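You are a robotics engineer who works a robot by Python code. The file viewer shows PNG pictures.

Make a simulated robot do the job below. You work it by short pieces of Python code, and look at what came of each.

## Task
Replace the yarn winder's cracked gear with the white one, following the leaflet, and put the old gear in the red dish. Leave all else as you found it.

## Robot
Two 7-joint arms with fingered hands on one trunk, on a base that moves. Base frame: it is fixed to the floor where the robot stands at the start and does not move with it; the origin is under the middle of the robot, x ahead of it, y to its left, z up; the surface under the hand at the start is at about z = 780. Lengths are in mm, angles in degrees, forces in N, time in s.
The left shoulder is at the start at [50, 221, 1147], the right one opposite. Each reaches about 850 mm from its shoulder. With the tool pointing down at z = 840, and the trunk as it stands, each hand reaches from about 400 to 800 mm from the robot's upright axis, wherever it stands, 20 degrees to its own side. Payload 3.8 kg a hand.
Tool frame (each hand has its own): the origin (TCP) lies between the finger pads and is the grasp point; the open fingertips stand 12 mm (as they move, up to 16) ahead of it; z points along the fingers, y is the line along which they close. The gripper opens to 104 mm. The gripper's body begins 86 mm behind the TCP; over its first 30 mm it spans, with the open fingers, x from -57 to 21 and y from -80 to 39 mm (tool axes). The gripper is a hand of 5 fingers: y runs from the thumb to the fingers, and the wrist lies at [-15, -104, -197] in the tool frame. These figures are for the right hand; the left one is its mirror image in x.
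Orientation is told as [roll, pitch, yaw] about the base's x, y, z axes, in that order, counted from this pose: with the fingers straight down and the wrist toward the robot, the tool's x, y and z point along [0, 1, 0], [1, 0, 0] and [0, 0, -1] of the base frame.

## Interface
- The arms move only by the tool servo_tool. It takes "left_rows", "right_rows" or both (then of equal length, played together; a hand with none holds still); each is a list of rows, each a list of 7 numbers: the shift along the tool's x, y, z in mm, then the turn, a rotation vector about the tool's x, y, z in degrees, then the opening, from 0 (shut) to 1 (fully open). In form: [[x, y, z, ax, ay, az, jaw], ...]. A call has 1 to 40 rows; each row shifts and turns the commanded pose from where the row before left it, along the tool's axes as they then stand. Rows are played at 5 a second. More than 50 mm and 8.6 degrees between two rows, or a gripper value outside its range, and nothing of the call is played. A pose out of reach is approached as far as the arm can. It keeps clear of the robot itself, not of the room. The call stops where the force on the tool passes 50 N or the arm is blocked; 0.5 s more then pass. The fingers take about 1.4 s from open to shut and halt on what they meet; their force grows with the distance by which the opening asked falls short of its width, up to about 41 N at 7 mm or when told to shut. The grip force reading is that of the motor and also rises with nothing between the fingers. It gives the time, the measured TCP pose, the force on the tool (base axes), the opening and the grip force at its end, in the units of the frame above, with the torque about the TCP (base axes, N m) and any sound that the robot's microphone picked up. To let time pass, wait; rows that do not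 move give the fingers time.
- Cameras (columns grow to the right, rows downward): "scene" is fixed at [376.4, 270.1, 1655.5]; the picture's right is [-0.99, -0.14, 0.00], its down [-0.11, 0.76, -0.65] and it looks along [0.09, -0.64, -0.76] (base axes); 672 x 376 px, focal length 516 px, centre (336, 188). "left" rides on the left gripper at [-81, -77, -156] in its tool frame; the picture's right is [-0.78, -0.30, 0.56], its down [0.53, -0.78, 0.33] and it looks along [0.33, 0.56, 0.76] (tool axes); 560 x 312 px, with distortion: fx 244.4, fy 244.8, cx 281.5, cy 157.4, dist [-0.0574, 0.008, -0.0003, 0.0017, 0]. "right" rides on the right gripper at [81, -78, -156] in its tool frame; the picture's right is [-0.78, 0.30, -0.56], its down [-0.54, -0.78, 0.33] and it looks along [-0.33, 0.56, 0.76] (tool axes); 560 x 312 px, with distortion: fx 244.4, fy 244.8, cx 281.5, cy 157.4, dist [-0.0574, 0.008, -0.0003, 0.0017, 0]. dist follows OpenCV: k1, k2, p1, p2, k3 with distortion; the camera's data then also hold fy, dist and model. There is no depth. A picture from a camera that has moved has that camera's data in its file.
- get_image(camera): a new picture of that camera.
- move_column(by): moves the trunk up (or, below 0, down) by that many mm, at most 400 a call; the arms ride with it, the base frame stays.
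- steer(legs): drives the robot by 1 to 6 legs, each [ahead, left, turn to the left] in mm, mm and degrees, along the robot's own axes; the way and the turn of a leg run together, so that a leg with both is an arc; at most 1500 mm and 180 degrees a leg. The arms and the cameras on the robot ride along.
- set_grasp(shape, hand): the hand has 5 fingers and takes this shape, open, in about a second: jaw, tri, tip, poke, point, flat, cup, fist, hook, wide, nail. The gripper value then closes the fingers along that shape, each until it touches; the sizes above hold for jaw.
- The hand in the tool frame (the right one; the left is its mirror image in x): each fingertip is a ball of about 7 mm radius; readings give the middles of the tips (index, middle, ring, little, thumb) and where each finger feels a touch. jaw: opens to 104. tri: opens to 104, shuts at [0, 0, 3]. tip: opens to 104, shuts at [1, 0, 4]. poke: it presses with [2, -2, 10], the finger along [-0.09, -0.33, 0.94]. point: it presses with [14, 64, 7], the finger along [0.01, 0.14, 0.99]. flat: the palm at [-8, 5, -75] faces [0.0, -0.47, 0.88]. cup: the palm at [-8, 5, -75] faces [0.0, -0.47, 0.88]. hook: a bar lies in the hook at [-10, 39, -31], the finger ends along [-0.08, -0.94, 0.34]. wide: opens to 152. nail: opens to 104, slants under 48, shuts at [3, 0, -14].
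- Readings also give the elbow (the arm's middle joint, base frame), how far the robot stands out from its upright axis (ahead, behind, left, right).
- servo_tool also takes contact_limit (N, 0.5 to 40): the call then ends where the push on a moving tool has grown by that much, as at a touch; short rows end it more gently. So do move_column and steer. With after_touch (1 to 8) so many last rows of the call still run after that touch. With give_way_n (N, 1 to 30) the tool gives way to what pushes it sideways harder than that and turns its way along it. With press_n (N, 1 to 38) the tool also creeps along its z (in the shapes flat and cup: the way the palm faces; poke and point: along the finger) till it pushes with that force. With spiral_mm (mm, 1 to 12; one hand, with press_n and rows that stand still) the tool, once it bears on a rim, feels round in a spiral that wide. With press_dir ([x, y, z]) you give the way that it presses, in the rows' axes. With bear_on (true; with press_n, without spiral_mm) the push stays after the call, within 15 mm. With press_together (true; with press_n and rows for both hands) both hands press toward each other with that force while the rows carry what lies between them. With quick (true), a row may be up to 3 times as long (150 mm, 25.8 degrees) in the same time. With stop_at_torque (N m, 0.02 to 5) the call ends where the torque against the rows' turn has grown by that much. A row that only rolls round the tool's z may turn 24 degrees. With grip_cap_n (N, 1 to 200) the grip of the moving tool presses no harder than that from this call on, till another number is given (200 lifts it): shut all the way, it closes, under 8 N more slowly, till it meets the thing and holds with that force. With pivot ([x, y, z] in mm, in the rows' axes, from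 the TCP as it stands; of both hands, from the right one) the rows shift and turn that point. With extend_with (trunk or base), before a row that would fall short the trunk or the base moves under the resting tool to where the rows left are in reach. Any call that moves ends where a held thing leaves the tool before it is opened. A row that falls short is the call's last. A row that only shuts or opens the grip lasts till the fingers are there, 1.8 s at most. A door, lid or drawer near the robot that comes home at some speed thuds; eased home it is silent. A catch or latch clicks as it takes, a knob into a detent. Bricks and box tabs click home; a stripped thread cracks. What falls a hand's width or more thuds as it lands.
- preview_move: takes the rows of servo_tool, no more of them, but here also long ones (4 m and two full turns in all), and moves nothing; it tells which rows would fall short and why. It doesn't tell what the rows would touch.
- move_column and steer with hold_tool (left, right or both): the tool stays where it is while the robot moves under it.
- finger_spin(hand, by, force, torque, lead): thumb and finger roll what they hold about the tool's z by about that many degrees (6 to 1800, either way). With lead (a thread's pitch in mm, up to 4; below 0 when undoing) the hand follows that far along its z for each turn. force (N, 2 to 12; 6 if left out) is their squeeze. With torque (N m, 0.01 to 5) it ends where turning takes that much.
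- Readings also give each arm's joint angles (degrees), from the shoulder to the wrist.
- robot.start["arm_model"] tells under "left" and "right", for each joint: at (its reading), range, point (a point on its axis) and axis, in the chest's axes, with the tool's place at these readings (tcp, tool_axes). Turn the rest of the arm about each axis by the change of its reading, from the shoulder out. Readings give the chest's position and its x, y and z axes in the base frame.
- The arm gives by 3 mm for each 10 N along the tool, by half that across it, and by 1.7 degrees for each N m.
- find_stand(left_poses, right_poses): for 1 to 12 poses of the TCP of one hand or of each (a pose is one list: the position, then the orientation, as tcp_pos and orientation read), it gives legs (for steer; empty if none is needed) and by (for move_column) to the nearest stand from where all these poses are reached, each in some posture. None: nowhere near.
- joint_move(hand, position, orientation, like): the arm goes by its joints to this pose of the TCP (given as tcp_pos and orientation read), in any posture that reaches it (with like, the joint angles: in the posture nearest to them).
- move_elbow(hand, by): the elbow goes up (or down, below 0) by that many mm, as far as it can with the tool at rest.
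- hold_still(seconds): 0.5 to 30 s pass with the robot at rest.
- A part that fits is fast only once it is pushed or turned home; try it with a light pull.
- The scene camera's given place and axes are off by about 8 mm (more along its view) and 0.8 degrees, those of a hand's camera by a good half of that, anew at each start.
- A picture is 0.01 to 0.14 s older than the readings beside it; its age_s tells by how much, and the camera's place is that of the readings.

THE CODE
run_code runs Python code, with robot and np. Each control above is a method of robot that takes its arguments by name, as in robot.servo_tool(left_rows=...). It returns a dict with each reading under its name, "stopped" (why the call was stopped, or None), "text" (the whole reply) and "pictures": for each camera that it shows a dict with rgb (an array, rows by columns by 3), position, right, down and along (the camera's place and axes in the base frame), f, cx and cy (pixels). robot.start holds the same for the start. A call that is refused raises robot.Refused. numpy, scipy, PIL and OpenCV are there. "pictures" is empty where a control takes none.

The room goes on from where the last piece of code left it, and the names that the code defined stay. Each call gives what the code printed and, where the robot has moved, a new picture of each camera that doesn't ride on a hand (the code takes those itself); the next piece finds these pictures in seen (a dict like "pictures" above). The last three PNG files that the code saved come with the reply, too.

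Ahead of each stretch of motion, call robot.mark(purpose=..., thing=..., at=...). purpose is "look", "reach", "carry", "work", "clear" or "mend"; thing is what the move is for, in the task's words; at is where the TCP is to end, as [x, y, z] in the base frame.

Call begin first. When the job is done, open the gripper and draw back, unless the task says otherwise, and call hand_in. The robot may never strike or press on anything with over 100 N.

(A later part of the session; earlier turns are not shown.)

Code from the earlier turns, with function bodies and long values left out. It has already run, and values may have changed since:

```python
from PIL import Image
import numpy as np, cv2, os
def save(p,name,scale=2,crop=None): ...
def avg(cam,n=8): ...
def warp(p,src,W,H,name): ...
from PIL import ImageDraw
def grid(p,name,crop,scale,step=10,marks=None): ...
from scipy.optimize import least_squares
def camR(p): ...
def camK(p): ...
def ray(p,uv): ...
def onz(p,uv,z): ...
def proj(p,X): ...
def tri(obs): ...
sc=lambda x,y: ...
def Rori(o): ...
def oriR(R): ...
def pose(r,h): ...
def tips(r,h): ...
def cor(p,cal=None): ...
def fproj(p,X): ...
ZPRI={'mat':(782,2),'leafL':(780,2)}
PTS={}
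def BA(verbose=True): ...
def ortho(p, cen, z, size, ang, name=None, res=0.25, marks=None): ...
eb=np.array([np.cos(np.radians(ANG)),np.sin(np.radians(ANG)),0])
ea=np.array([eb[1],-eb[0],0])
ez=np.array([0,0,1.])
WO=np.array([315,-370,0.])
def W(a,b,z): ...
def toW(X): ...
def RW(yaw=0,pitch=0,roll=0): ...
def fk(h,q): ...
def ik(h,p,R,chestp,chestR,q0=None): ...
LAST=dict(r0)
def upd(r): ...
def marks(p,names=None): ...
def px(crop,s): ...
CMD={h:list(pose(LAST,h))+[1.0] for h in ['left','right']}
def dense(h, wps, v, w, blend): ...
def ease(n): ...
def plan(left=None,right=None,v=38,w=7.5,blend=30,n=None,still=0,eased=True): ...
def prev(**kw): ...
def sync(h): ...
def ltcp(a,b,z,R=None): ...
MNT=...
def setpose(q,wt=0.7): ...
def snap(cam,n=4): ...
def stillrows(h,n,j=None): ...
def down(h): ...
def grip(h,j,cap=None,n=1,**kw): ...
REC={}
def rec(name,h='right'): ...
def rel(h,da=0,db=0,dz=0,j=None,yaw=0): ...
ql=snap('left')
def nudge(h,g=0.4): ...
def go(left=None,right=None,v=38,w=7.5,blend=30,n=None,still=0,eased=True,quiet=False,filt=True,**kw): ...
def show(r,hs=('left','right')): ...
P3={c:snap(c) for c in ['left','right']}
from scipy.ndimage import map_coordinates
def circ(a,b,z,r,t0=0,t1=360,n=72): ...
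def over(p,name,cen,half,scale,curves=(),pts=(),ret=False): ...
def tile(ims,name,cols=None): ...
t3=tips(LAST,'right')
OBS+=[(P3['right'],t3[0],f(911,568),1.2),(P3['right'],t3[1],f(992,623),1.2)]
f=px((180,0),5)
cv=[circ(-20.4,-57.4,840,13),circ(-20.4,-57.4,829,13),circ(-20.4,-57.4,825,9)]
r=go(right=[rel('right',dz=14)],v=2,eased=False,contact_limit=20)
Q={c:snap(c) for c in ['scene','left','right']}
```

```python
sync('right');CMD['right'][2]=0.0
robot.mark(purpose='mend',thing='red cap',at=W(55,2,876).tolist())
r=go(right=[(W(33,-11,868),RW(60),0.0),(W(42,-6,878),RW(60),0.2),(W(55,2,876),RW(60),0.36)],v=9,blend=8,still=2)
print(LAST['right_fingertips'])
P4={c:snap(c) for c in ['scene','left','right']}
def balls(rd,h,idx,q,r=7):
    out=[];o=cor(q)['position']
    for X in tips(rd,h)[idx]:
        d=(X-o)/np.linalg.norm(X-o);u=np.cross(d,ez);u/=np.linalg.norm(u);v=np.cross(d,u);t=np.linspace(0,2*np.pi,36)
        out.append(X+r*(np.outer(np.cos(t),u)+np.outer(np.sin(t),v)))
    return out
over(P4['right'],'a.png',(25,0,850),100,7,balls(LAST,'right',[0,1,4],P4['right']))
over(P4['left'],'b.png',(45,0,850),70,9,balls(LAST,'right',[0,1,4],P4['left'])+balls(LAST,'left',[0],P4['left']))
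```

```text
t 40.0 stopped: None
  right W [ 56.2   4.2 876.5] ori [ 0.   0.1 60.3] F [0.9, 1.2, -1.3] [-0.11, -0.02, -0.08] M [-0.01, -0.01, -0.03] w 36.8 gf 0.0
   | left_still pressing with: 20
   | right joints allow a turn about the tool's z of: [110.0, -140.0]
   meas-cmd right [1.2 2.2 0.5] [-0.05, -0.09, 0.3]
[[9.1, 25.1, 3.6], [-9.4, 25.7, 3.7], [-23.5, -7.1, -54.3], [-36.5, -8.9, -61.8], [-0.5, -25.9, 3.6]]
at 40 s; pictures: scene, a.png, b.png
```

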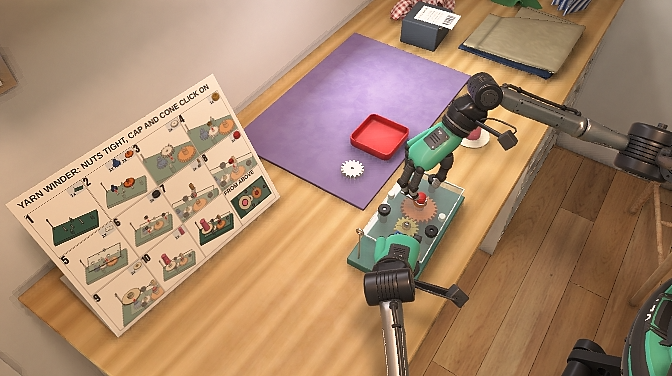

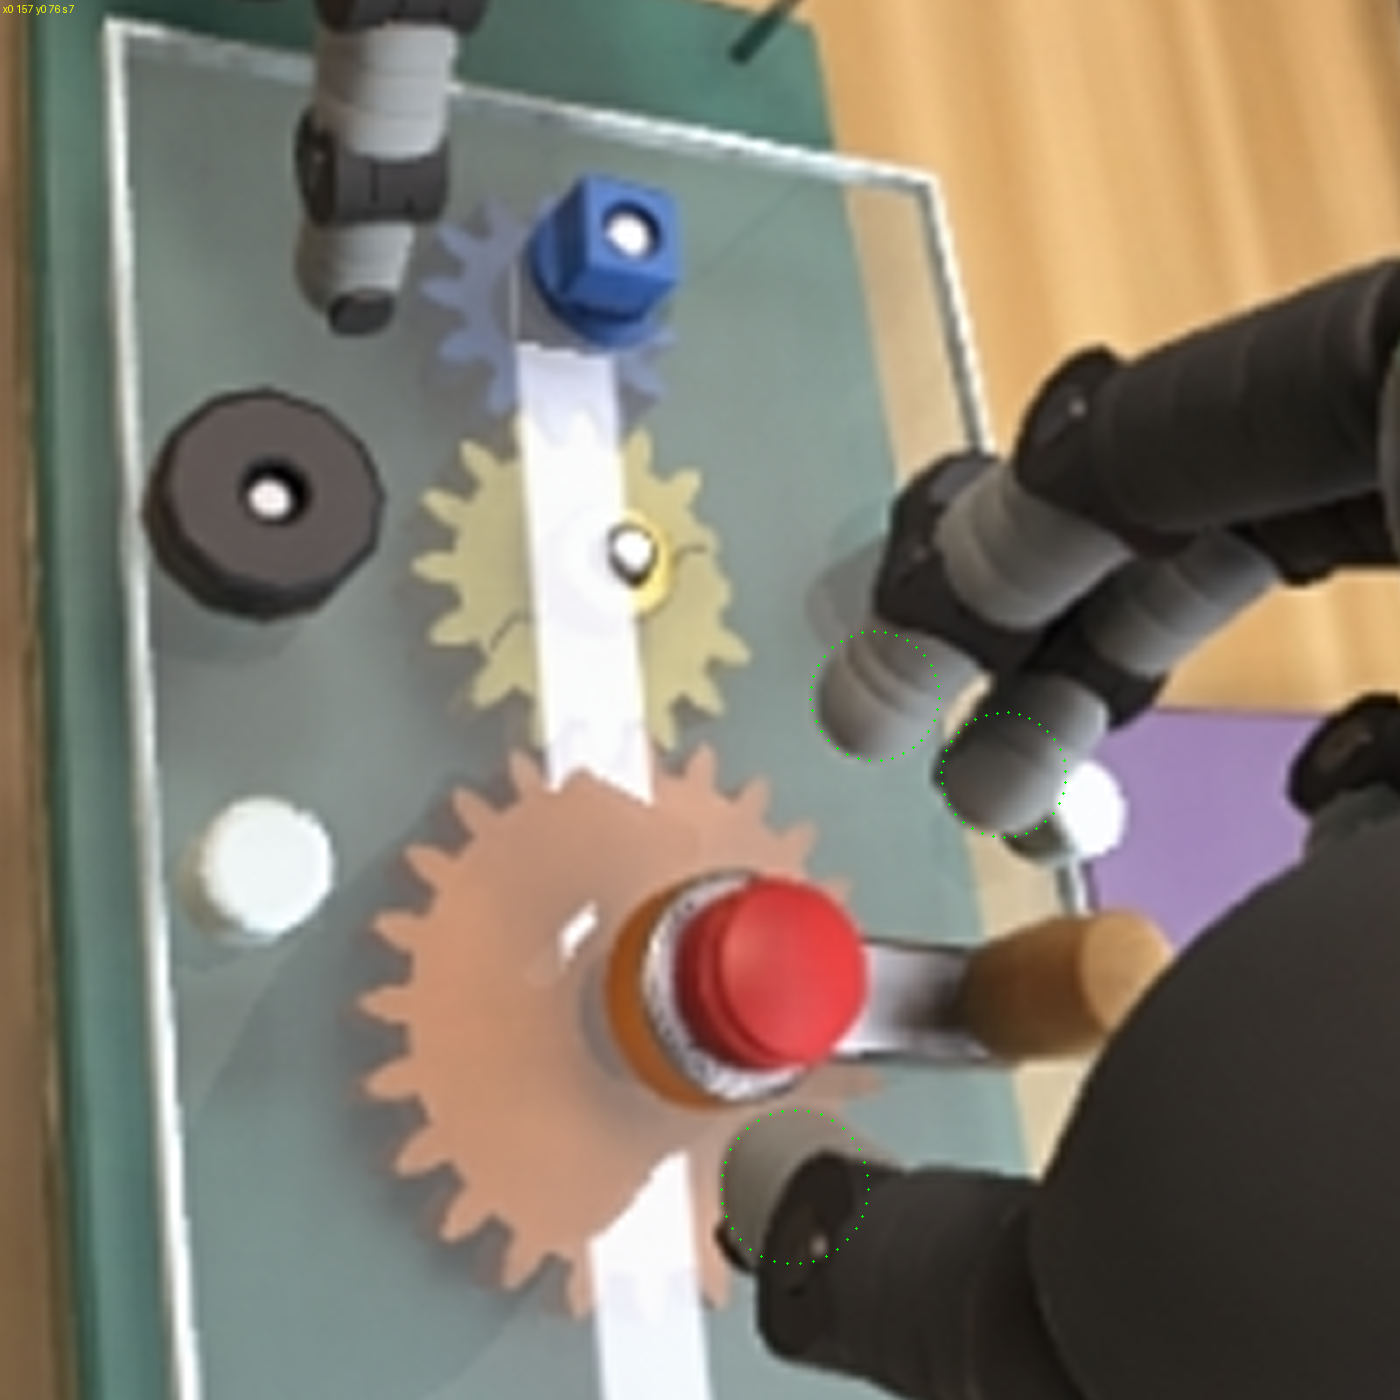

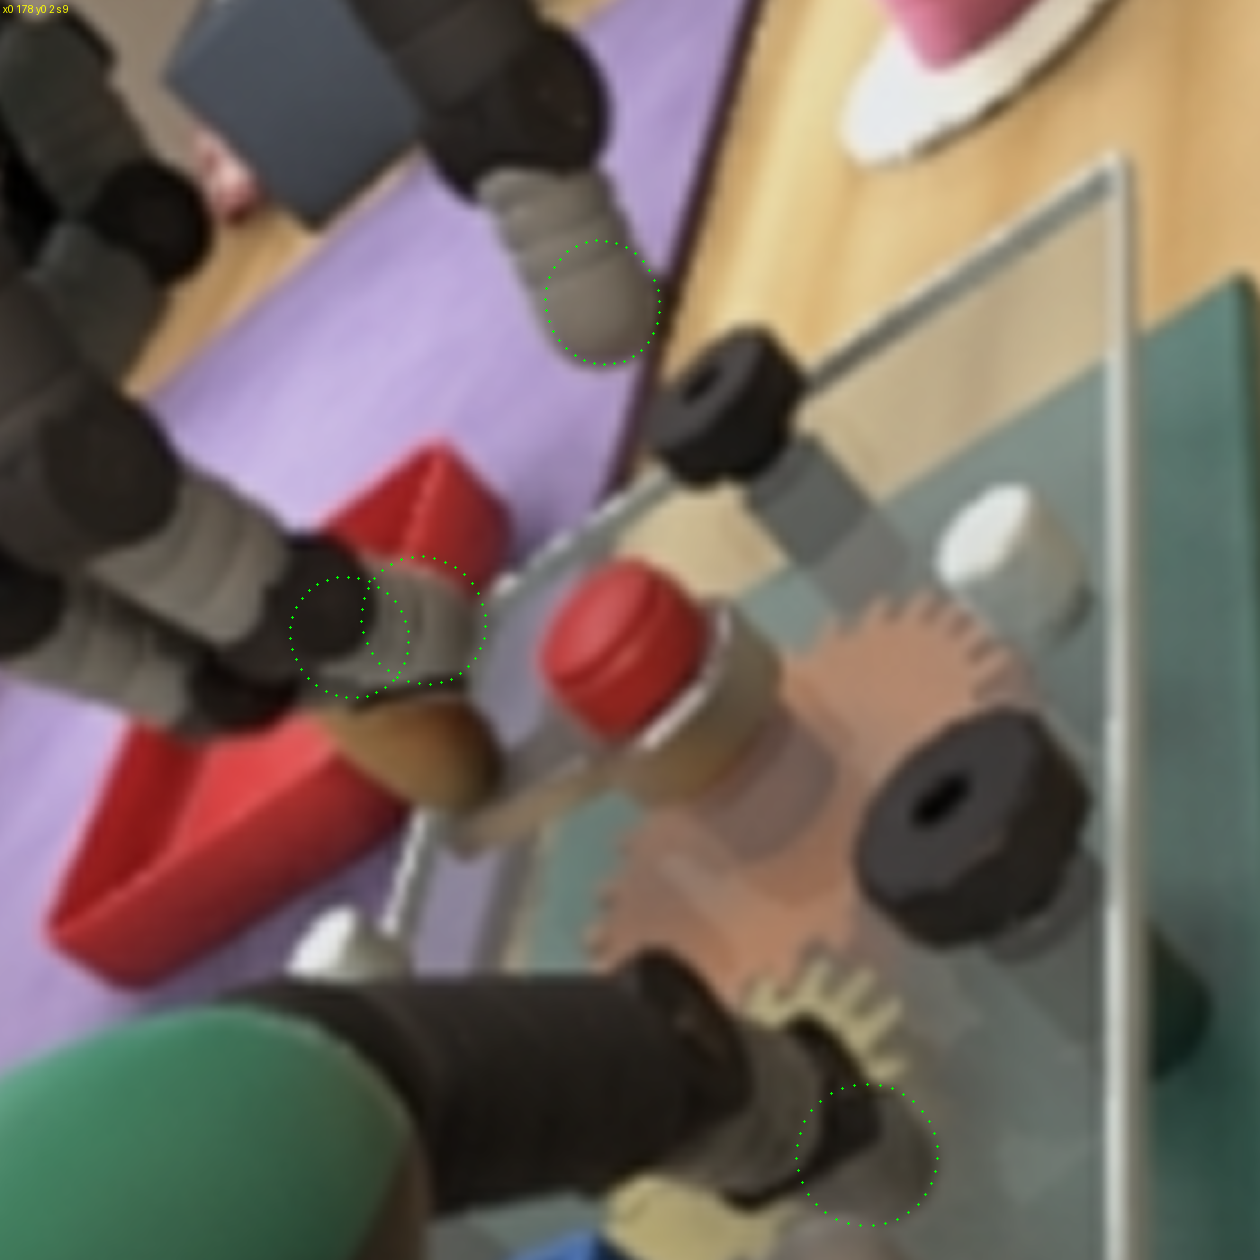

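```python
MOD={k:toW(PTS[k]) for k in PTS}
WP=np.array([0,0,0.])  # winder shift da, db, turn
def M(a,b,z,wp=None):
    wp=WP if wp is None else wp
    c,s=np.cos(np.radians(wp[2])),np.sin(np.radians(wp[2]))
    return np.array([wp[0]+c*a-s*b,wp[1]+s*a+c*b,z])
def MW(a,b,z,wp=None): return W(*M(a,b,z,wp))
def toM(X):
    w=toW(X);c,s=np.cos(np.radians(WP[2])),np.sin(np.radians(WP[2]));x,y=w[0]-WP[0],w[1]-WP[1]
    return np.array([c*x+s*y,-s*x+c*y,w[2]])
def fitW(obs):
    f=lambda w:np.concatenate([fproj(cor(p),MW(*MOD[k],w))[0]-uv for p,k,uv in obs])
    s=least_squares(f,WP);print('pose',np.round(s.x,2).tolist(),'res',s.fun.reshape(-1,2).round(1).tolist());return s.x
def blob(p,uv,rad=4):
    g=p['rgb'].astype(float).min(2);uv=np.array(uv,float)
    yy,xx=np.mgrid[:g.shape[0],:g.shape[1]]
    for it in range(4):
        m=(xx-uv[0])**2+(yy-uv[1])**2<=rad**2
        v=g[m];w=np.clip(v-(v.min()+0.55*(v.max()-v.min())),0,None)
        uv=np.array([(w*xx[m]).sum(),(w*yy[m]).sum()])/w.sum()
    return uv
f=px((157,76),7)
o=[(P4['right'],k,f(*xy)) for k,xy in dict(nutB=(270,498),blue=(628,236),idl=(633,549),knob2=(268,864),cov4=(113,24),cov2=(930,180),guide=(738,55)).items()]
WP=fitW(o)
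f=px((178,2),9)
fitW([(P4['left'],k,f(*xy)) for k,xy in dict(knob2=(985,535),cov3=(1116,162),b3=(1240,280)).items()])
f=sc
fitW([(Q['scene'],k,f(*xy)) for k,xy in dict(nutA=(396,391),nutB=(773,562),knob2=(858,447),cov3=(1032,235),cov4=(690,822),basec=(99,788),guide=(189,786),idl=(573,511),b3=(1036,299)).items()])
cv=lambda:[circ(*M(38.9,-5.7,z),r) for z,r in [(838,10.7),(847,10.7),(837.5,13.5),(829,13.5)]]
tile([over(P4[c],None,M(39,-6,840),22,16,cv()) for c in ['left','right']],'a.png')
print(M(38.9,-5.7,840))
```

```text
pose [17.29, 12.64, 3.03] res [[0.7, 0.5], [0.4, -0.1], [-0.2, 0.2], [-0.3, -0.4], [-0.6, -0.2], [-0.3, -0.4], [0.4, 0.4]]
pose [17.23, 14.24, 3.01] res [[-0.2, -0.3], [0.8, 0.3], [-0.5, 0.1]]
pose [16.0, 12.87, 2.83] res [[-0.2, 0.1], [-0.2, 0.1], [0.0, 0.4], [0.2, 0.7], [0.5, -0.0], [0.2, -0.2], [-0.1, -0.3], [-0.2, -0.1], [-0.4, -0.7]]
[ 56.4   9.  840. ]
at 40 s; pictures: a.png
```

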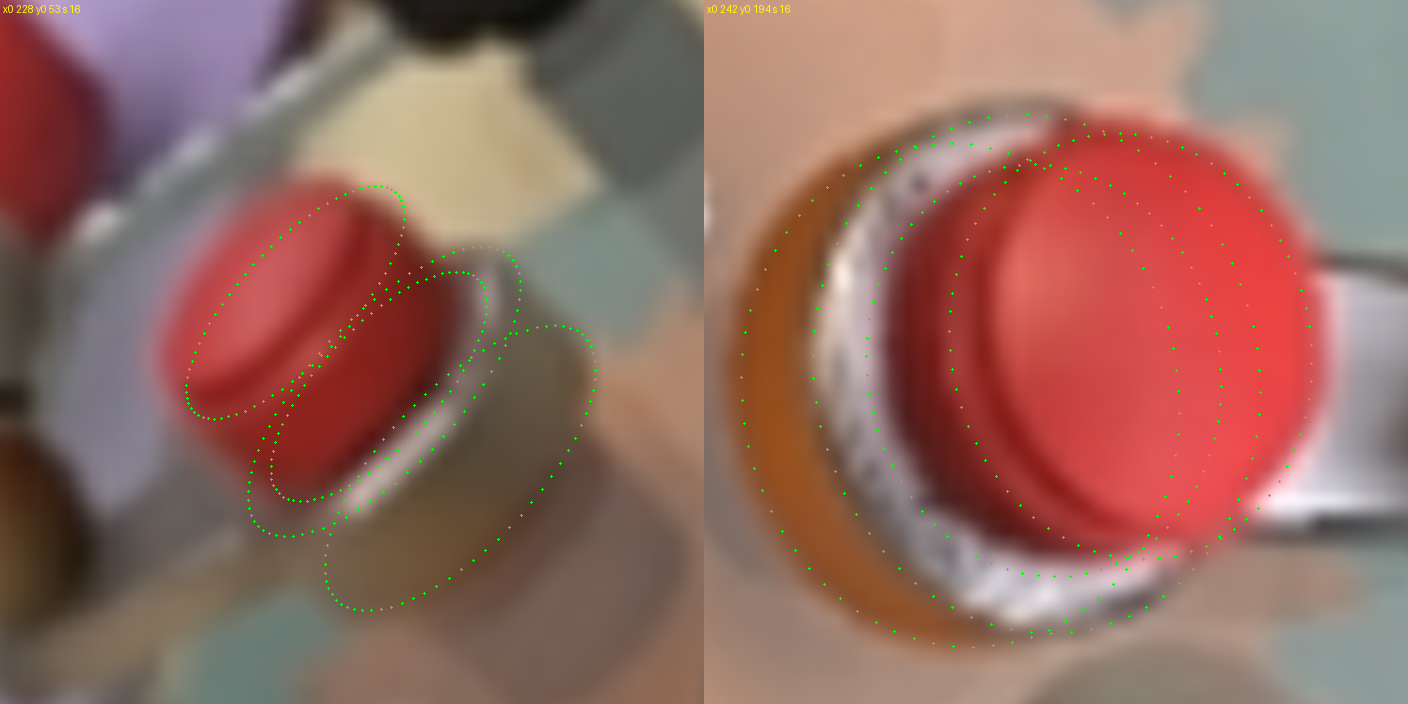

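```python
print(LAST['text'])
print(toW(tips(LAST,'left')[0]),toM(tips(LAST,'left')[0]))
for k in ['cap_on','cap_pulled']: print(k,REC[k]['rd']['left_fingertips'][0],REC[k]['rd']['left_ft_force'])
over(REC['cap_on']['pic'],'a.png',(10,-6,840),90,7,[circ(38.9,-5.7,847,10.3),circ(-20.8,-57.5,839.5,12)],pts=[PTS[k] for k in ['blue','idl','nutB','knob2']])
```

```text
time: 40.0
left_tcp_pos: [321.0, -258.8, 818.1]
left_orientation: [0.0, -10.6, -95.4]
left_ft_force: [2.4, 10.1, 21.8]
left_mean force: [1.16, 10.27, 21.04]
left_still pressing with: 20
left_moment: [-1.48, 0.49, -0.1]
left_gripper_width: 0.3
left_finger_force: 0.1
left_shape: point
left_fingertips: [[-14.1, 66.1, -1.4], [9.8, -6.5, -57.2], [24.8, -9.7, -62.6], [37.7, -10.4, -67.3], [-17.6, 30.9, -27.4]]
left_joint angles: [38.1, 33.8, -44.8, 107.4, 60.4, -58.1, -19.7]
left_elbow: [264.7, 187.8, 935.6]
right_tcp_pos: [294.9, -422.7, 876.5]
right_orientation: [0.0, 0.1, 35.2]
right_ft_force: [0.9, 1.2, -1.3]
right_mean force: [-0.11, -0.02, -0.08]
right_moment: [-0.01, -0.01, -0.03]
right_gripper_width: 36.8
right_finger_force: 0.0
right_shape: tri
right_fingertips: [[9.1, 25.1, 3.6], [-9.4, 25.7, 3.7], [-23.5, -7.1, -54.3], [-36.5, -8.9, -61.8], [-0.5, -25.9, 3.6]]
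right_joint angles: [48.0, 39.6, -33.7, 96.5, 73.7, -77.9, -32.0]
right_elbow: [-96.3, -485.3, 979.3]
right joints allow a turn about the tool's z of: [110.0, -140.0]
trunk travel left (down, up): [-225.0, 232.0]
robot x, y, heading: [-92.9, -31.8, -30.1]
stands out: [596.0, 380.0, 445.0, 473.0]
chest position: [-82.7, -34.1, 1151.0]
chest axes: [[0.8573, -0.4956, -0.1392], [0.5003, 0.8658, -0.0014], [0.1212, -0.0684, 0.9903]]
[-37.6 -33.2 831.6] [-57.2 -42.9 831.6]
cap_on [-13.0, 64.9, -0.3] [1.4, 9.8, 18.9]
cap_pulled [-14.2, 67.8, -3.1] [1.9, 8.9, 18.5]
at 40 s; pictures: a.png
```

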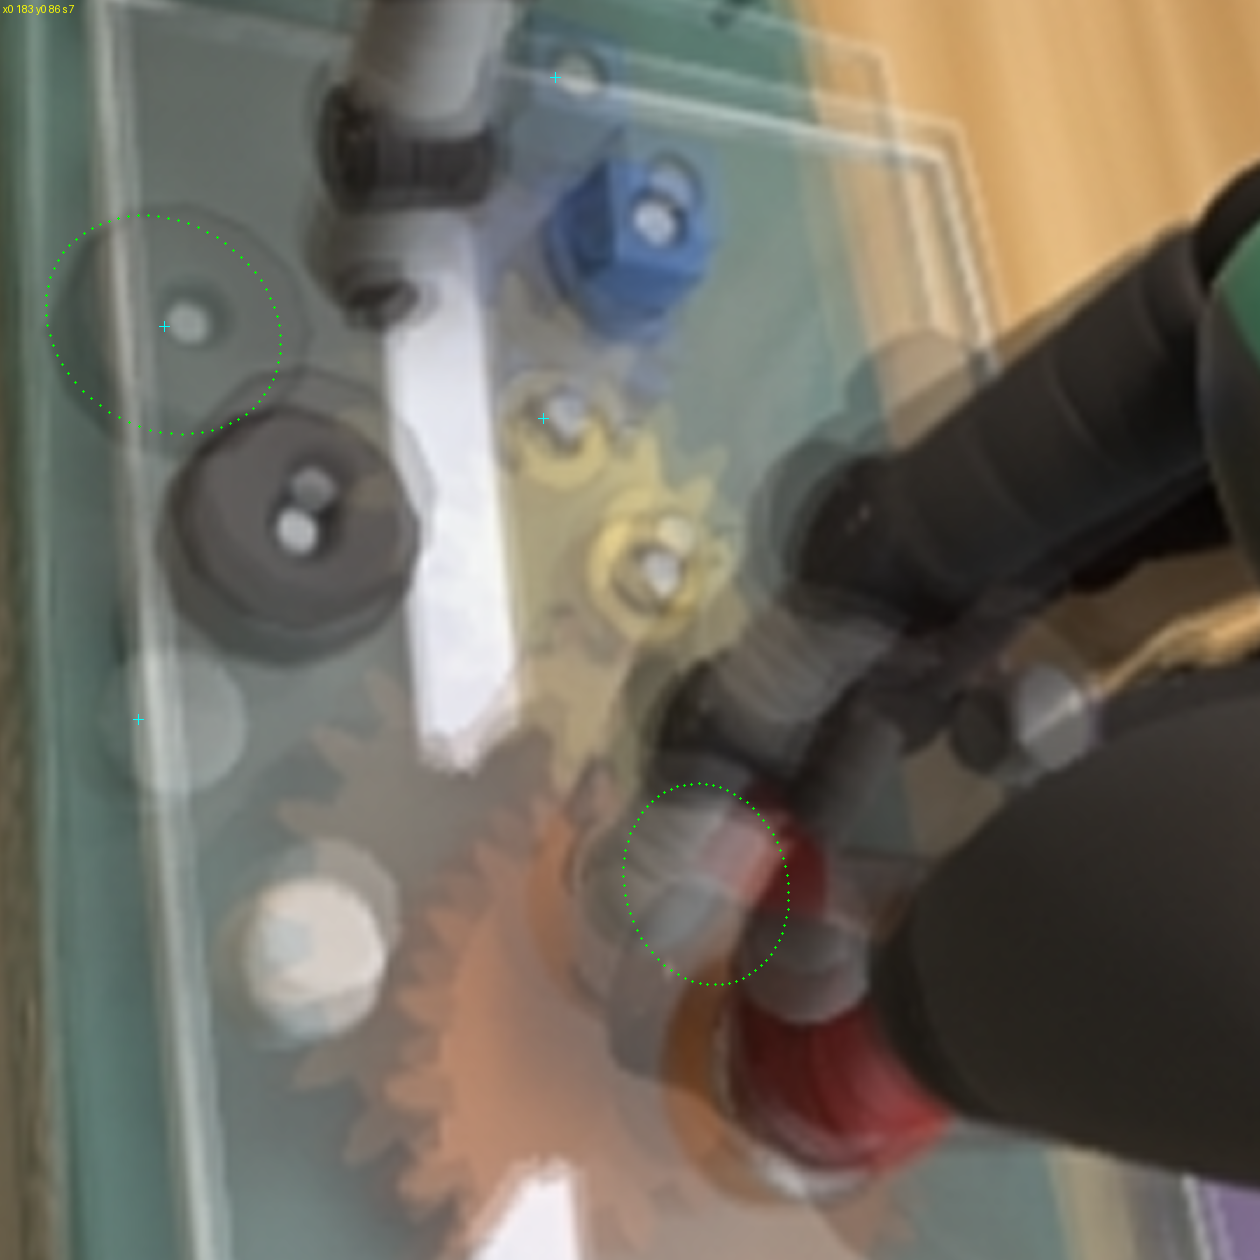

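```python
CMD['left'][1]=RW(-70.2,-7.1);CMD['left'][0]=pose(LAST,'left')[0]-17*ez
RL3=RW(-67,-21)
tp=M(-47,-36,846)
robot.mark(purpose='mend',thing='winder cover (hold it down)',at=ltcp(tp[0],tp[1],833,RL3).tolist())
r=go(left=[(CMD['left'][0]+32*ez-2*ea,),(ltcp(*tp,RL3),RL3)],v=12,w=4,blend=12,still=1)
print(toM(tips(r,'left')[0]),r['left_fingertips'][0])
```

```text
t 42.6 stopped: None
  left W [-84.8 -36.  828.4] ori [  0.  -20.7 -67. ] F [-0.3, -0.2, 0.1]  M [-0.01, -0.01, 0.0] w 0.3 gf 0.1
   | left joints allow a turn about the tool's z of: [180.0, -100.0]
   meas-cmd left [1.3 0.4 5.1] [-0.12, 0.28, 0.0]
[-44.8 -36.4 850.1] [-14.1, 62.4, 0.4]
at 43 s; pictures: scene
```

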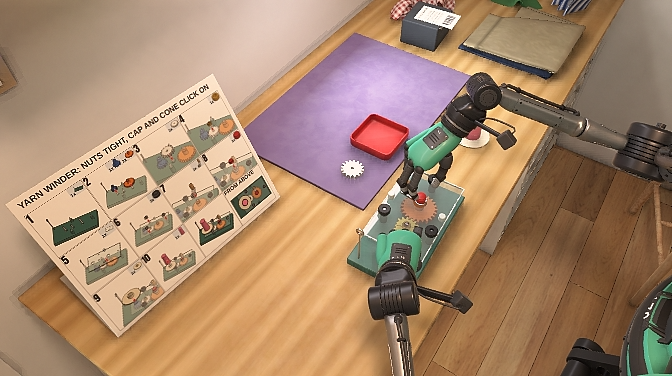

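```python
LCMD=[np.copy(x) for x in CMD['left']]
r=upd(robot.servo_tool(left_rows=stillrows('left',13),press_n=18,press_dir=down('left'),bear_on=True));show(r,['left','right'])
print(toM(tips(r,'left')[0]),r['left_fingertips'][0])
P5={c:snap(c) for c in ['left','right']}
def autoW(p,keys,rad=4.5):
    return fitW([(p,k,blob(p,fproj(cor(p),MW(*MOD[k]))[0],rad)) for k in keys])
autoW(P4['right'],['nutB','blue']);autoW(P5['right'],['nutB','blue'])
over(P5['right'],'a.png',(25,0,850),100,6,cv(),pts=[MW(*MOD[k]) for k in ['nutB','blue','idl','knob2','cov2','cov4','guide']])
```

```text
t 45.4 stopped: None
  left W [-86.8 -36.3 803. ] ori [ -0.3 -23.6 -67. ] F [1.0, 13.1, 16.4] [0.53, 7.27, 9.92] M [-1.33, 0.32, -0.15] w 0.3 gf 0.1
  right W [ 56.5   5.5 874.8] ori [ 0.   0.1 60.2] F [-0.2, -0.3, -0.6] [-0.01, -0.05, -0.01] M [0.0, -0.01, 0.0] w 36.8 gf 0.1
   | left_still pressing with: 18
   | left joints allow a turn about the tool's z of: [180.0, -90.0]
[-46.5 -36.8 829.4] [-14.3, 64.3, -0.6]
pose [17.38, 11.98, 2.67] res [[0.0, -0.0], [-0.0, 0.0]]
pose [18.17, 13.14, 2.59] res [[-0.0, 0.0], [0.0, -0.0]]
at 45 s; pictures: scene, a.png
```

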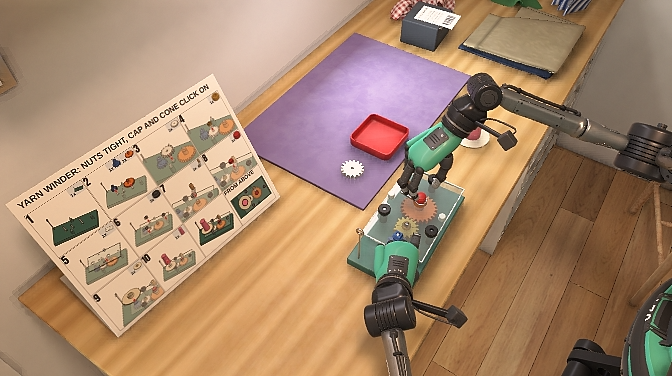

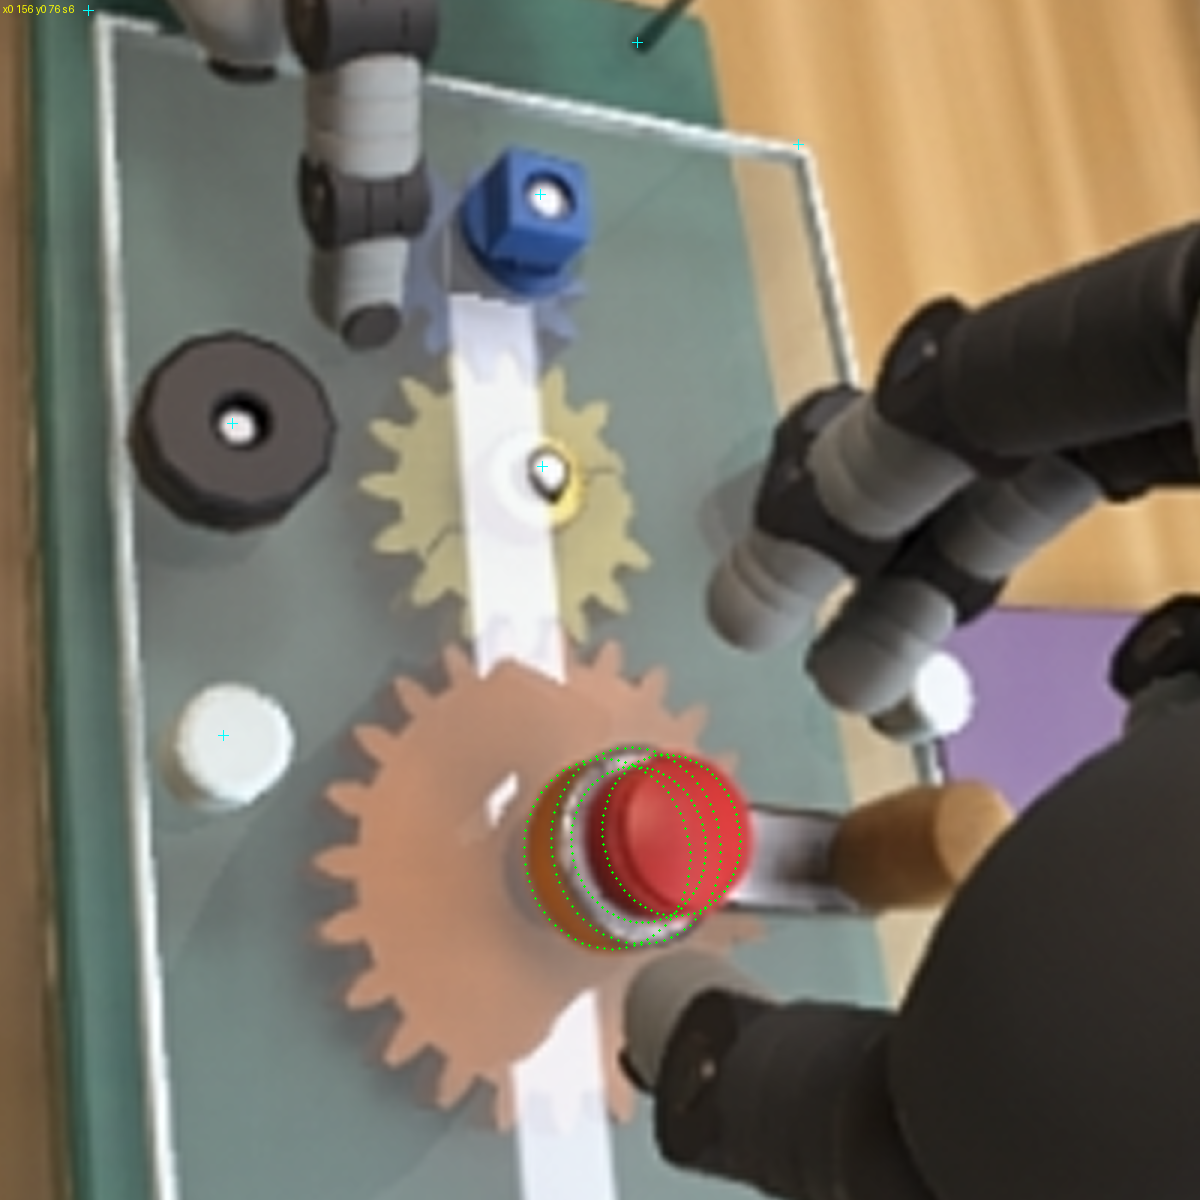

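```python
from scipy.spatial import ConvexHull
def silfit(p,a,b,prof,chan,arc=None,search=3.0,fit_r=True,it=3,verbose=True,excl=None):
    """prof: [(z,r)...] body of revolution; chan: scalar image, high inside. returns a,b,dr"""
    q=cor(p);x=np.array([a,b,0.]);n=120;t=np.linspace(0,2*np.pi,n,endpoint=False)
    def pts(x): return np.vstack([WO+np.outer(x[0]+(r+x[2])*np.cos(t),ea)+np.outer(x[1]+(r+x[2])*np.sin(t),eb)+z*ez for z,r in prof])
    for k in range(it):
        uv=fproj(q,pts(x));hv=ConvexHull(uv).vertices;P=uv[hv]
        ci=hv//n;ti=hv%n
        T=uv[ci*n+(ti+1)%n]-uv[ci*n+(ti-1)%n];N=np.c_[T[:,1],-T[:,0]];N/=np.linalg.norm(N,axis=1)[:,None]
        N*=np.sign(((P-P.mean(0))*N).sum(1))[:,None]
        ang=np.degrees(np.arctan2(N[:,1],N[:,0]))%360  # picture direction of the normal: 0 right, 90 down
        keep=np.ones(len(P),bool) if arc is None else np.any([((ang-a0)%360)<=((a1-a0)%360) for a0,a1 in arc],0)
        s=np.arange(-search,search+.01,0.1);S=P[:,None,:]+s[None,:,None]*N[:,None,:]
        v=map_coordinates(chan,[S[...,1],S[...,0]],order=3,mode='nearest');g=-np.gradient(v,axis=1)
        j=g.argmax(1);gm=g.max(1);keep&=(j>0)&(j<len(s)-1)&(gm>0.3*np.percentile(gm[keep],75))
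        E=P+s[j][:,None]*N
        f=lambda y:np.r_[((fproj(q,pts(np.r_[y[:2],y[2] if fit_r else 0]))[hv]-E)*N).sum(1)[keep],y[2]*0.01]
        so=least_squares(f,x,loss='cauchy',f_scale=0.4);x=so.x
        if not fit_r: x[2]=0
    if verbose: print('  fit',p['cam'],np.round(x,2).tolist(),'n',keep.sum(),'mad %.2f'%np.median(np.abs(so.fun)))
    return x
def red(p): a=p['rgb'].astype(float);return (a[...,0]-a[...,1])/(a.sum(2)+30)*255
def lum(p): return p['rgb'].astype(float).mean(2)
CAP=[(839,10.3),(847.5,10.3),(849.3,9.3),(850.5,6)]
for p in [P4['right'],P5['right'],P4['left'],P5['left']]: x=silfit(p,56.5,9.8,CAP,red(p))
tile([over(P5[c],None,(56.5,10,842),22,16,[circ(56.5,10.2,z,r) for z,r in CAP[:2]]) for c in ['left','right']],'a.png')
print(toW(CMD['right'][0]))
```

```text
fit right [55.86, 9.47, 0.05] n 124 mad 0.10
  fit right [56.4, 10.44, 0.05] n 124 mad 0.10
  fit left [57.51, 10.98, -0.09] n 124 mad 0.21
  fit left [55.2, 7.87, -1.14] n 87 mad 0.15
[ 56.2   4.2 876.5]
at 45 s; pictures: a.png
```

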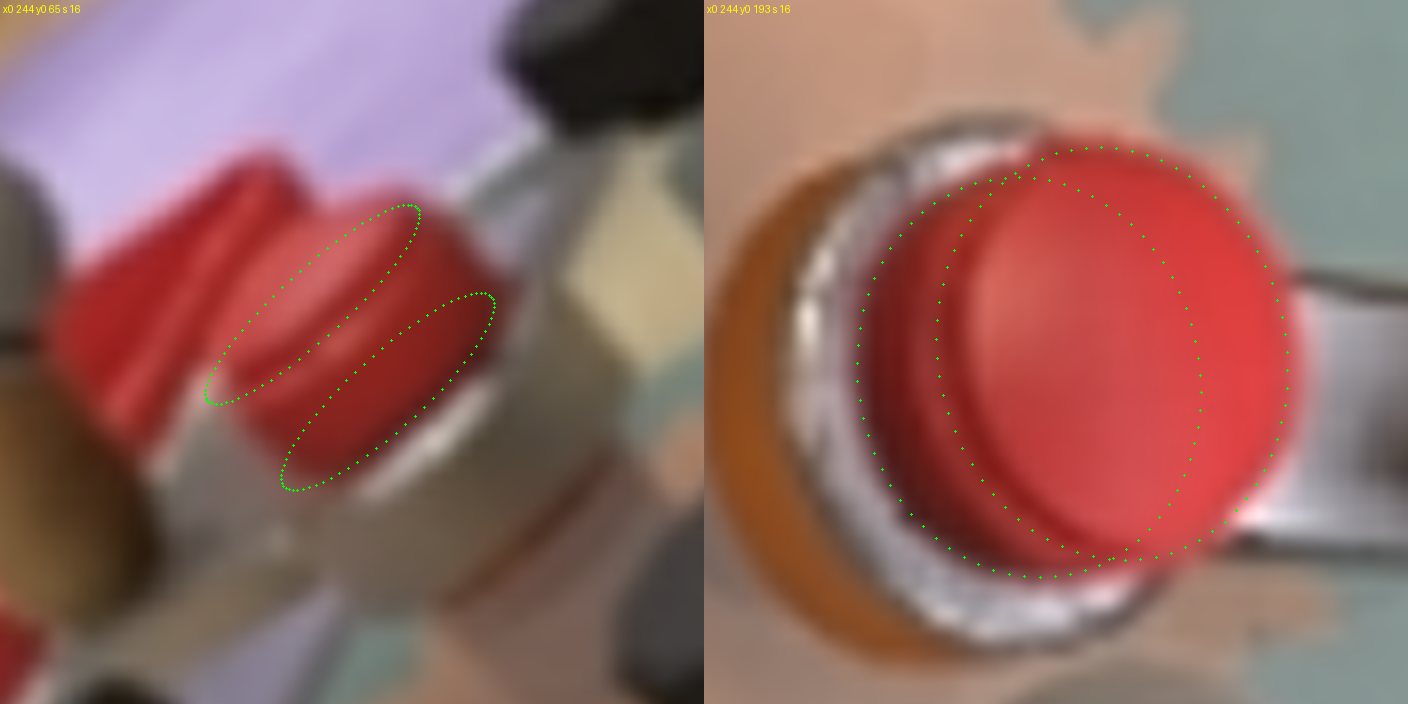

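```python
robot.mark(purpose='reach',thing='red cap',at=W(56.2,10,848).tolist())
r=go(right=[rel('right',-0.2,5.1,-12,0.34),rel('right',-0.2,5.1,-27.6,0.33)],v=9,blend=6)
P6={c:snap(c) for c in ['left','right']}
def intool(p,w,h='right'):
    t,R=pose(p['rd'],h);return R.T@(W(*w)-t)
def tcpW(p):  # TCP as implied by the picture's camera pose
    R=camR(p).T@MNT[p['cam']][1];return p['position']-R@MNT[p['cam']][0],R
def intool(p,w):
    t,R=tcpW(p);return R.T@(W(*w)-t)
x=silfit(P6['right'],56.2,10,CAP,red(P6['right']),arc=[(130,340)],fit_r=False);print(intool(P6['right'],(x[0],x[1],844.5)),LAST['right_fingertips'])
tile([over(P6[c],None,(56.5,10,842),40,9,[circ(x[0],x[1],z,r) for z,r in CAP[:2]]+balls(LAST,'right',[0,1,4],P6[c],6.7)) for c in ['left','right']],'a.png')
```

```text
t 46.6 stopped: None
  right W [ 55.8   9.5 849.4] ori [ 0.1  0.1 60.2] F [-0.5, -0.6, -0.1]  M [-0.01, -0.02, 0.02] w 35.4 gf 0.0
   | left_still pressing with: 18
   | right joints allow a turn about the tool's z of: [140.0, -140.0]
   meas-cmd right [-0.2  0.2  0.5] [-0.09, 0.05, -0.1]
  fit right [55.24, 10.41, 0.0] n 73 mad 0.10
[-0.6  1.   4.8] [[9.1, 25.1, 3.6], [-8.3, 23.8, 4.4], [-24.8, -7.1, -54.9], [-36.7, -9.7, -62.3], [0.4, -25.3, 3.5]]
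at 47 s; pictures: scene, a.png
```

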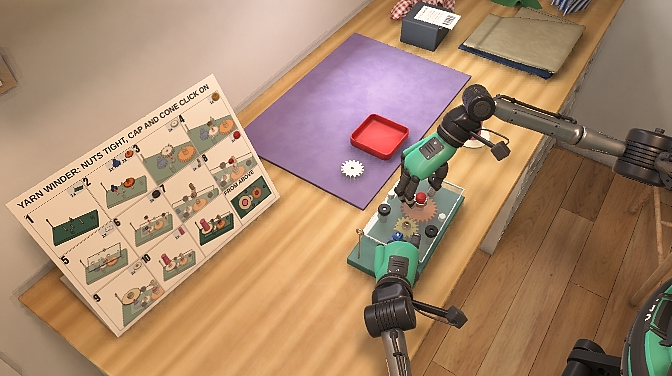

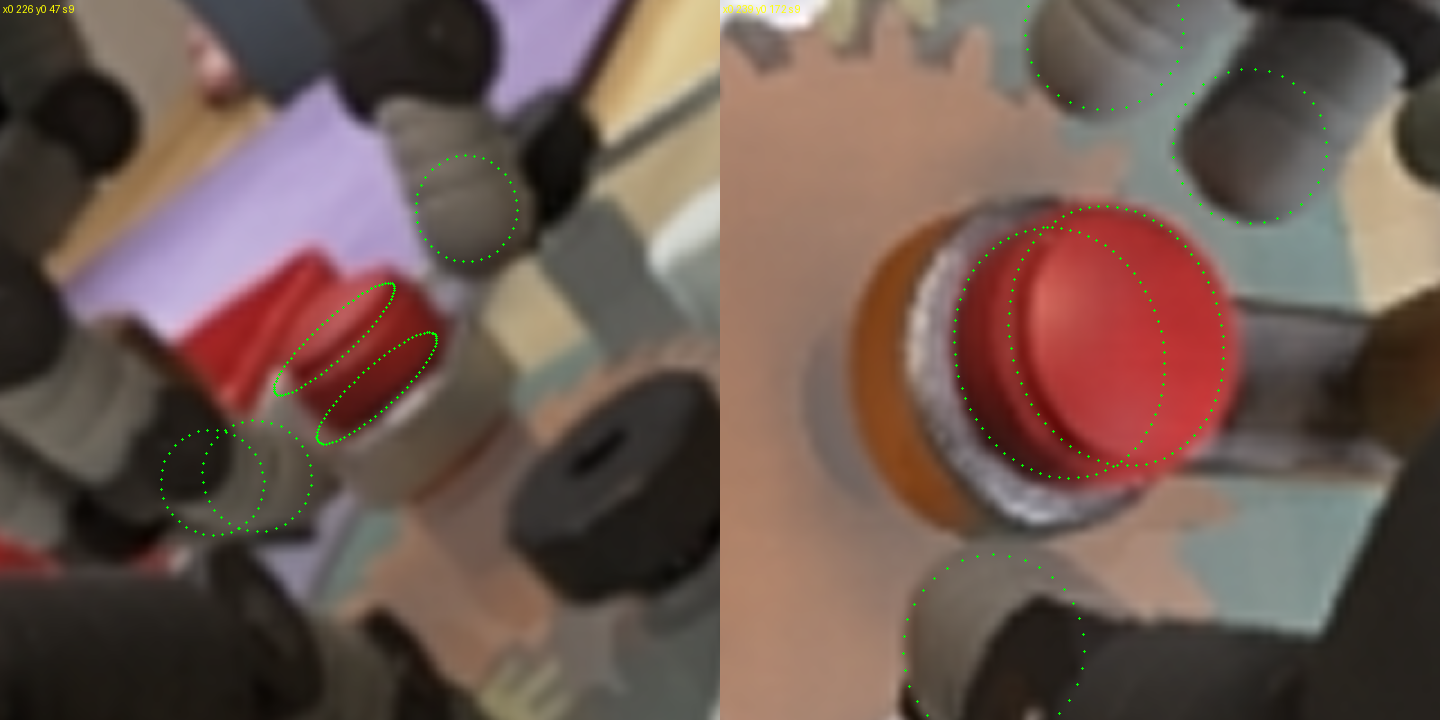

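```python
robot.mark(purpose='work',thing='red cap (pull off)',at=W(56,9.7,862).tolist())
grip('right',0,7,n=3)
P7={c:snap(c) for c in ['left','right']}
tile([over(P7[c],None,(56.5,10,842),40,9,[circ(x[0],x[1],z,r) for z,r in CAP[:2]]+balls(LAST,'right',[0,1,4],P7[c],6.7)) for c in ['left','right']],'a.png')
```

```text
t 48.3 stopped: None
  right W [ 54.9   7.1 850.1] ori [ 0.1  0.1 60.3] F [-5.4, 3.6, 5.7] [-0.97, 0.3, 2.31] M [0.0, 0.02, 0.03] w 7.5 gf 7.5
   | left_still pressing with: 18
   | right_touch: [[6.0, 7.3, 7.4], -, -, -, [0.0, -11.6, 3.7]]
   | right joints allow a turn about the tool's z of: [140.0, -140.0]
   tips [[8.6, 6.7, 4.6], [-8.8, 13.0, 4.4], [-24.7, -7.7, -56.0], [-36.7, -9.7, -62.3], [1.2, -13.9, 2.7]]
at 49 s; pictures: scene, a.png
```

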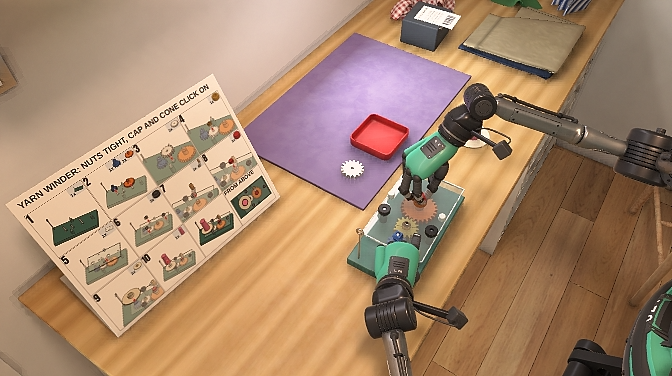

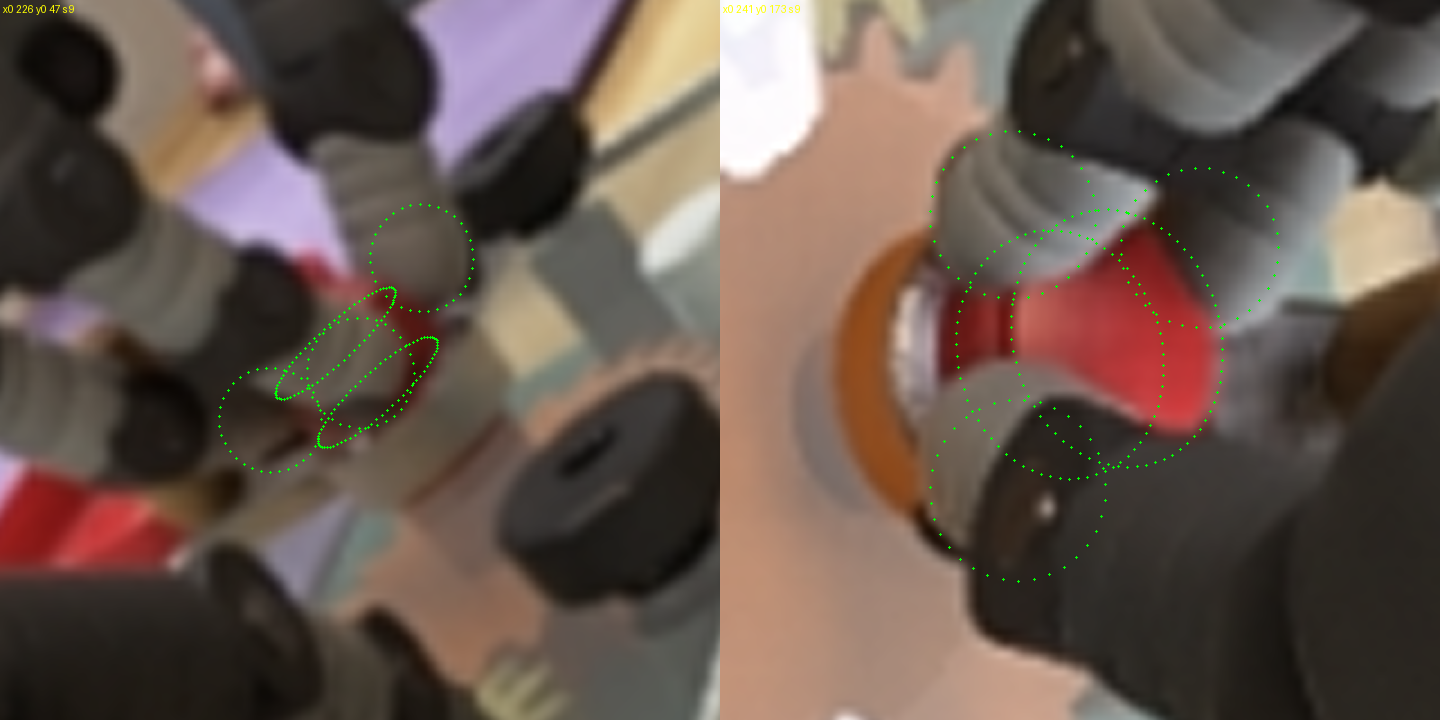

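```python
r=upd(robot.hold_still(seconds=0.5));show(r);print(r['right_fingertips'])
P8={c:snap(c) for c in ['left','right']}
tile([over(P8[c],None,(56.5,10,842),50,7.5,[circ(x[0],x[1],z,r) for z,r in CAP[:2]]+balls(LAST,'right',[0,1,4],P8[c],6.7)) for c in ['left','right']],'a.png')
```

```text
t 49.1 stopped: None
  left W [-88.1 -37.7 803.6] ori [ -0.2 -24.  -67. ] F [0.7, 13.1, 16.5] [1.18, 12.78, 16.94] M [-1.2, 0.33, -0.16] w 0.3 gf 0.2
  right W [ 55.6   8.4 857.4] ori [ 0.  -0.3 60.1] F [-4.8, 2.0, 15.7] [-4.77, 2.51, 14.74] M [0.17, 0.02, 0.0] w 6.3 gf 6.8
   | left_still pressing with: 18
   | right_touch: [[6.1, 6.1, 10.3], [-4.7, 9.1, 9.7], -, -, [1.5, -4.8, 5.0]]
[[8.6, 4.1, 3.3], [-9.3, 10.7, 2.1], [-25.0, -6.1, -62.9], [-37.1, -5.4, -70.0], [1.0, -4.7, 0.7]]
at 49 s; pictures: scene, a.png
```

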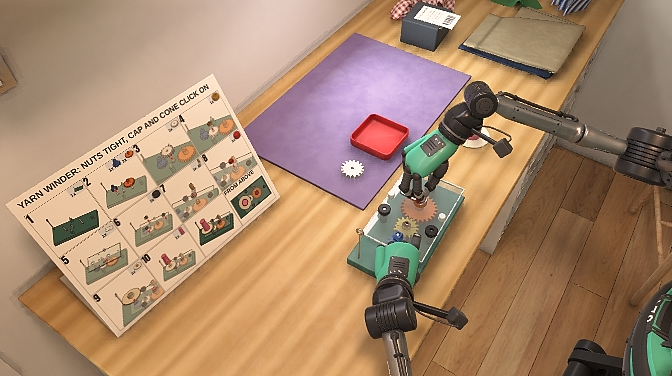

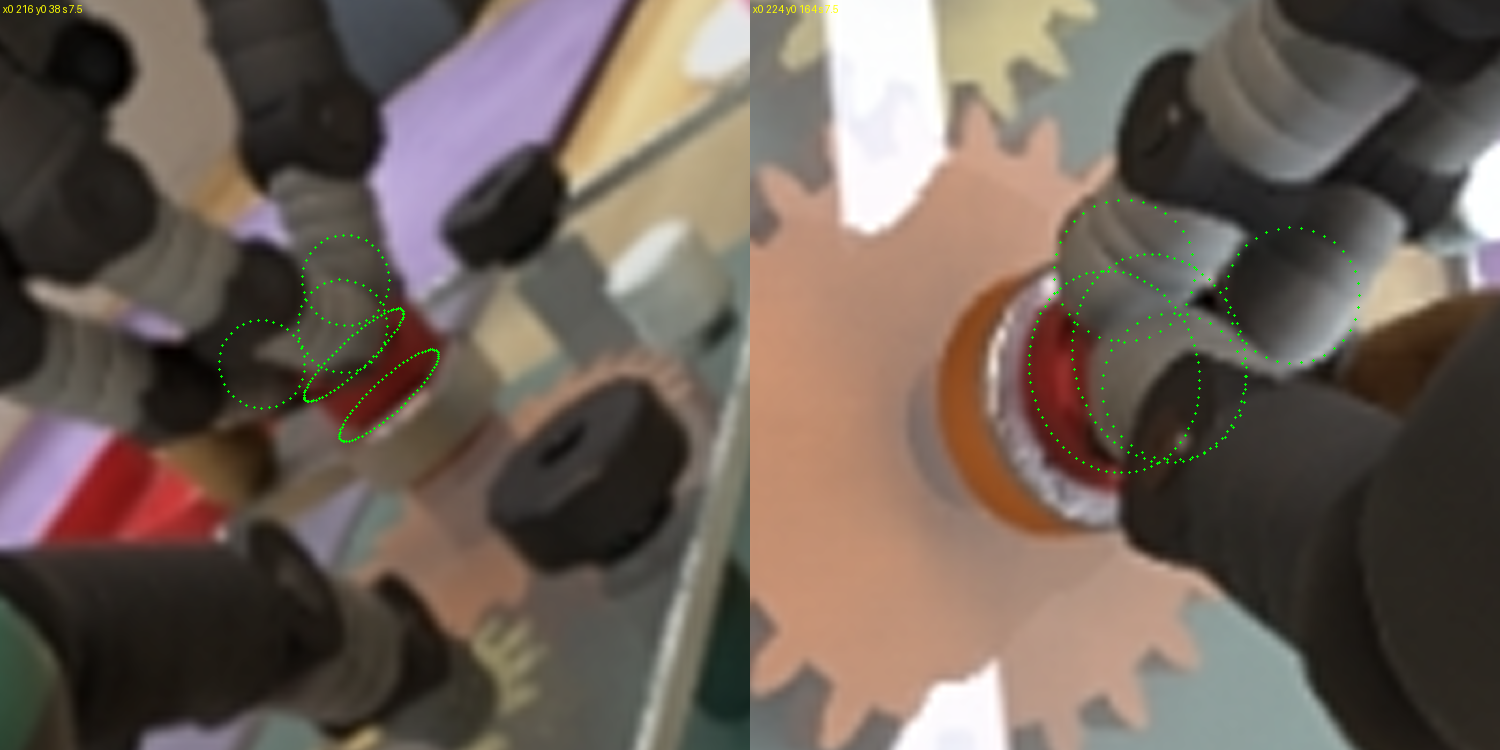

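```python
robot.mark(purpose='mend',thing='red cap',at=W(56,9.7,880).tolist())
r=go(right=[rel('right',0,0,14,0.05),rel('right',0,0,32,0.3)],v=10,blend=4,grip_cap_n=30)
r=upd(robot.set_grasp(shape='nail',hand='right'));show(r,['right']);print(r['right_fingertips'])
grip('right',0.26,n=2)
P9={c:snap(c) for c in ['left','right']}
c0=toW(tips(LAST,'right')[[0,4]].mean(0));print(c0)
tile([over(P9[c],None,c0,50,7.5,balls(LAST,'right',[0,4],P9[c],6.7)) for c in ['left','right']],'a.png')
```

```text
t 51.1 stopped: None
  right W [ 57.    9.1 879.8] ori [-0.1  0.1 60.2] F [-0.6, 0.1, 0.0]  M [-0.02, 0.01, -0.02] w 31.9 gf 0.1
   | left_still pressing with: 18
   | right joints allow a turn about the tool's z of: [110.0, -140.0]
   meas-cmd right [ 1.1 -0.3 -1.3] [0.12, -0.07, -0.06]
t 52.2 stopped: None
  right W [ 56.4   8.2 880.7] ori [-0.1  0.1 60.2] F [0.3, -0.3, 0.8]  M [0.0, -0.01, -0.02] w 92.1 gf 0.0
   | left_still pressing with: 18
[[1.0, 57.7, 2.1], [-8.8, -2.9, -45.1], [-24.7, -7.8, -55.4], [-35.7, -8.9, -62.4], [0.5, -58.1, 2.0]]
t 54.5 stopped: None
  right W [ 56.5   8.7 880.2] ori [-0.1  0.1 60.2] F [0.8, 0.2, 0.6] [-0.07, -0.2, 0.08] M [-0.02, -0.01, 0.01] w 27.3 gf 0.0
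   | left_still pressing with: 18
   | right joints allow a turn about the tool's z of: [110.0, -140.0]
   tips [[1.6, 20.9, -13.9], [-9.9, -3.9, -46.9], [-24.5, -6.7, -55.0], [-35.7, -8.9, -62.4], [2.6, -21.6, -15.6]]
[ 55.7   6.7 894.9]
at 54 s; pictures: scene, a.png
```

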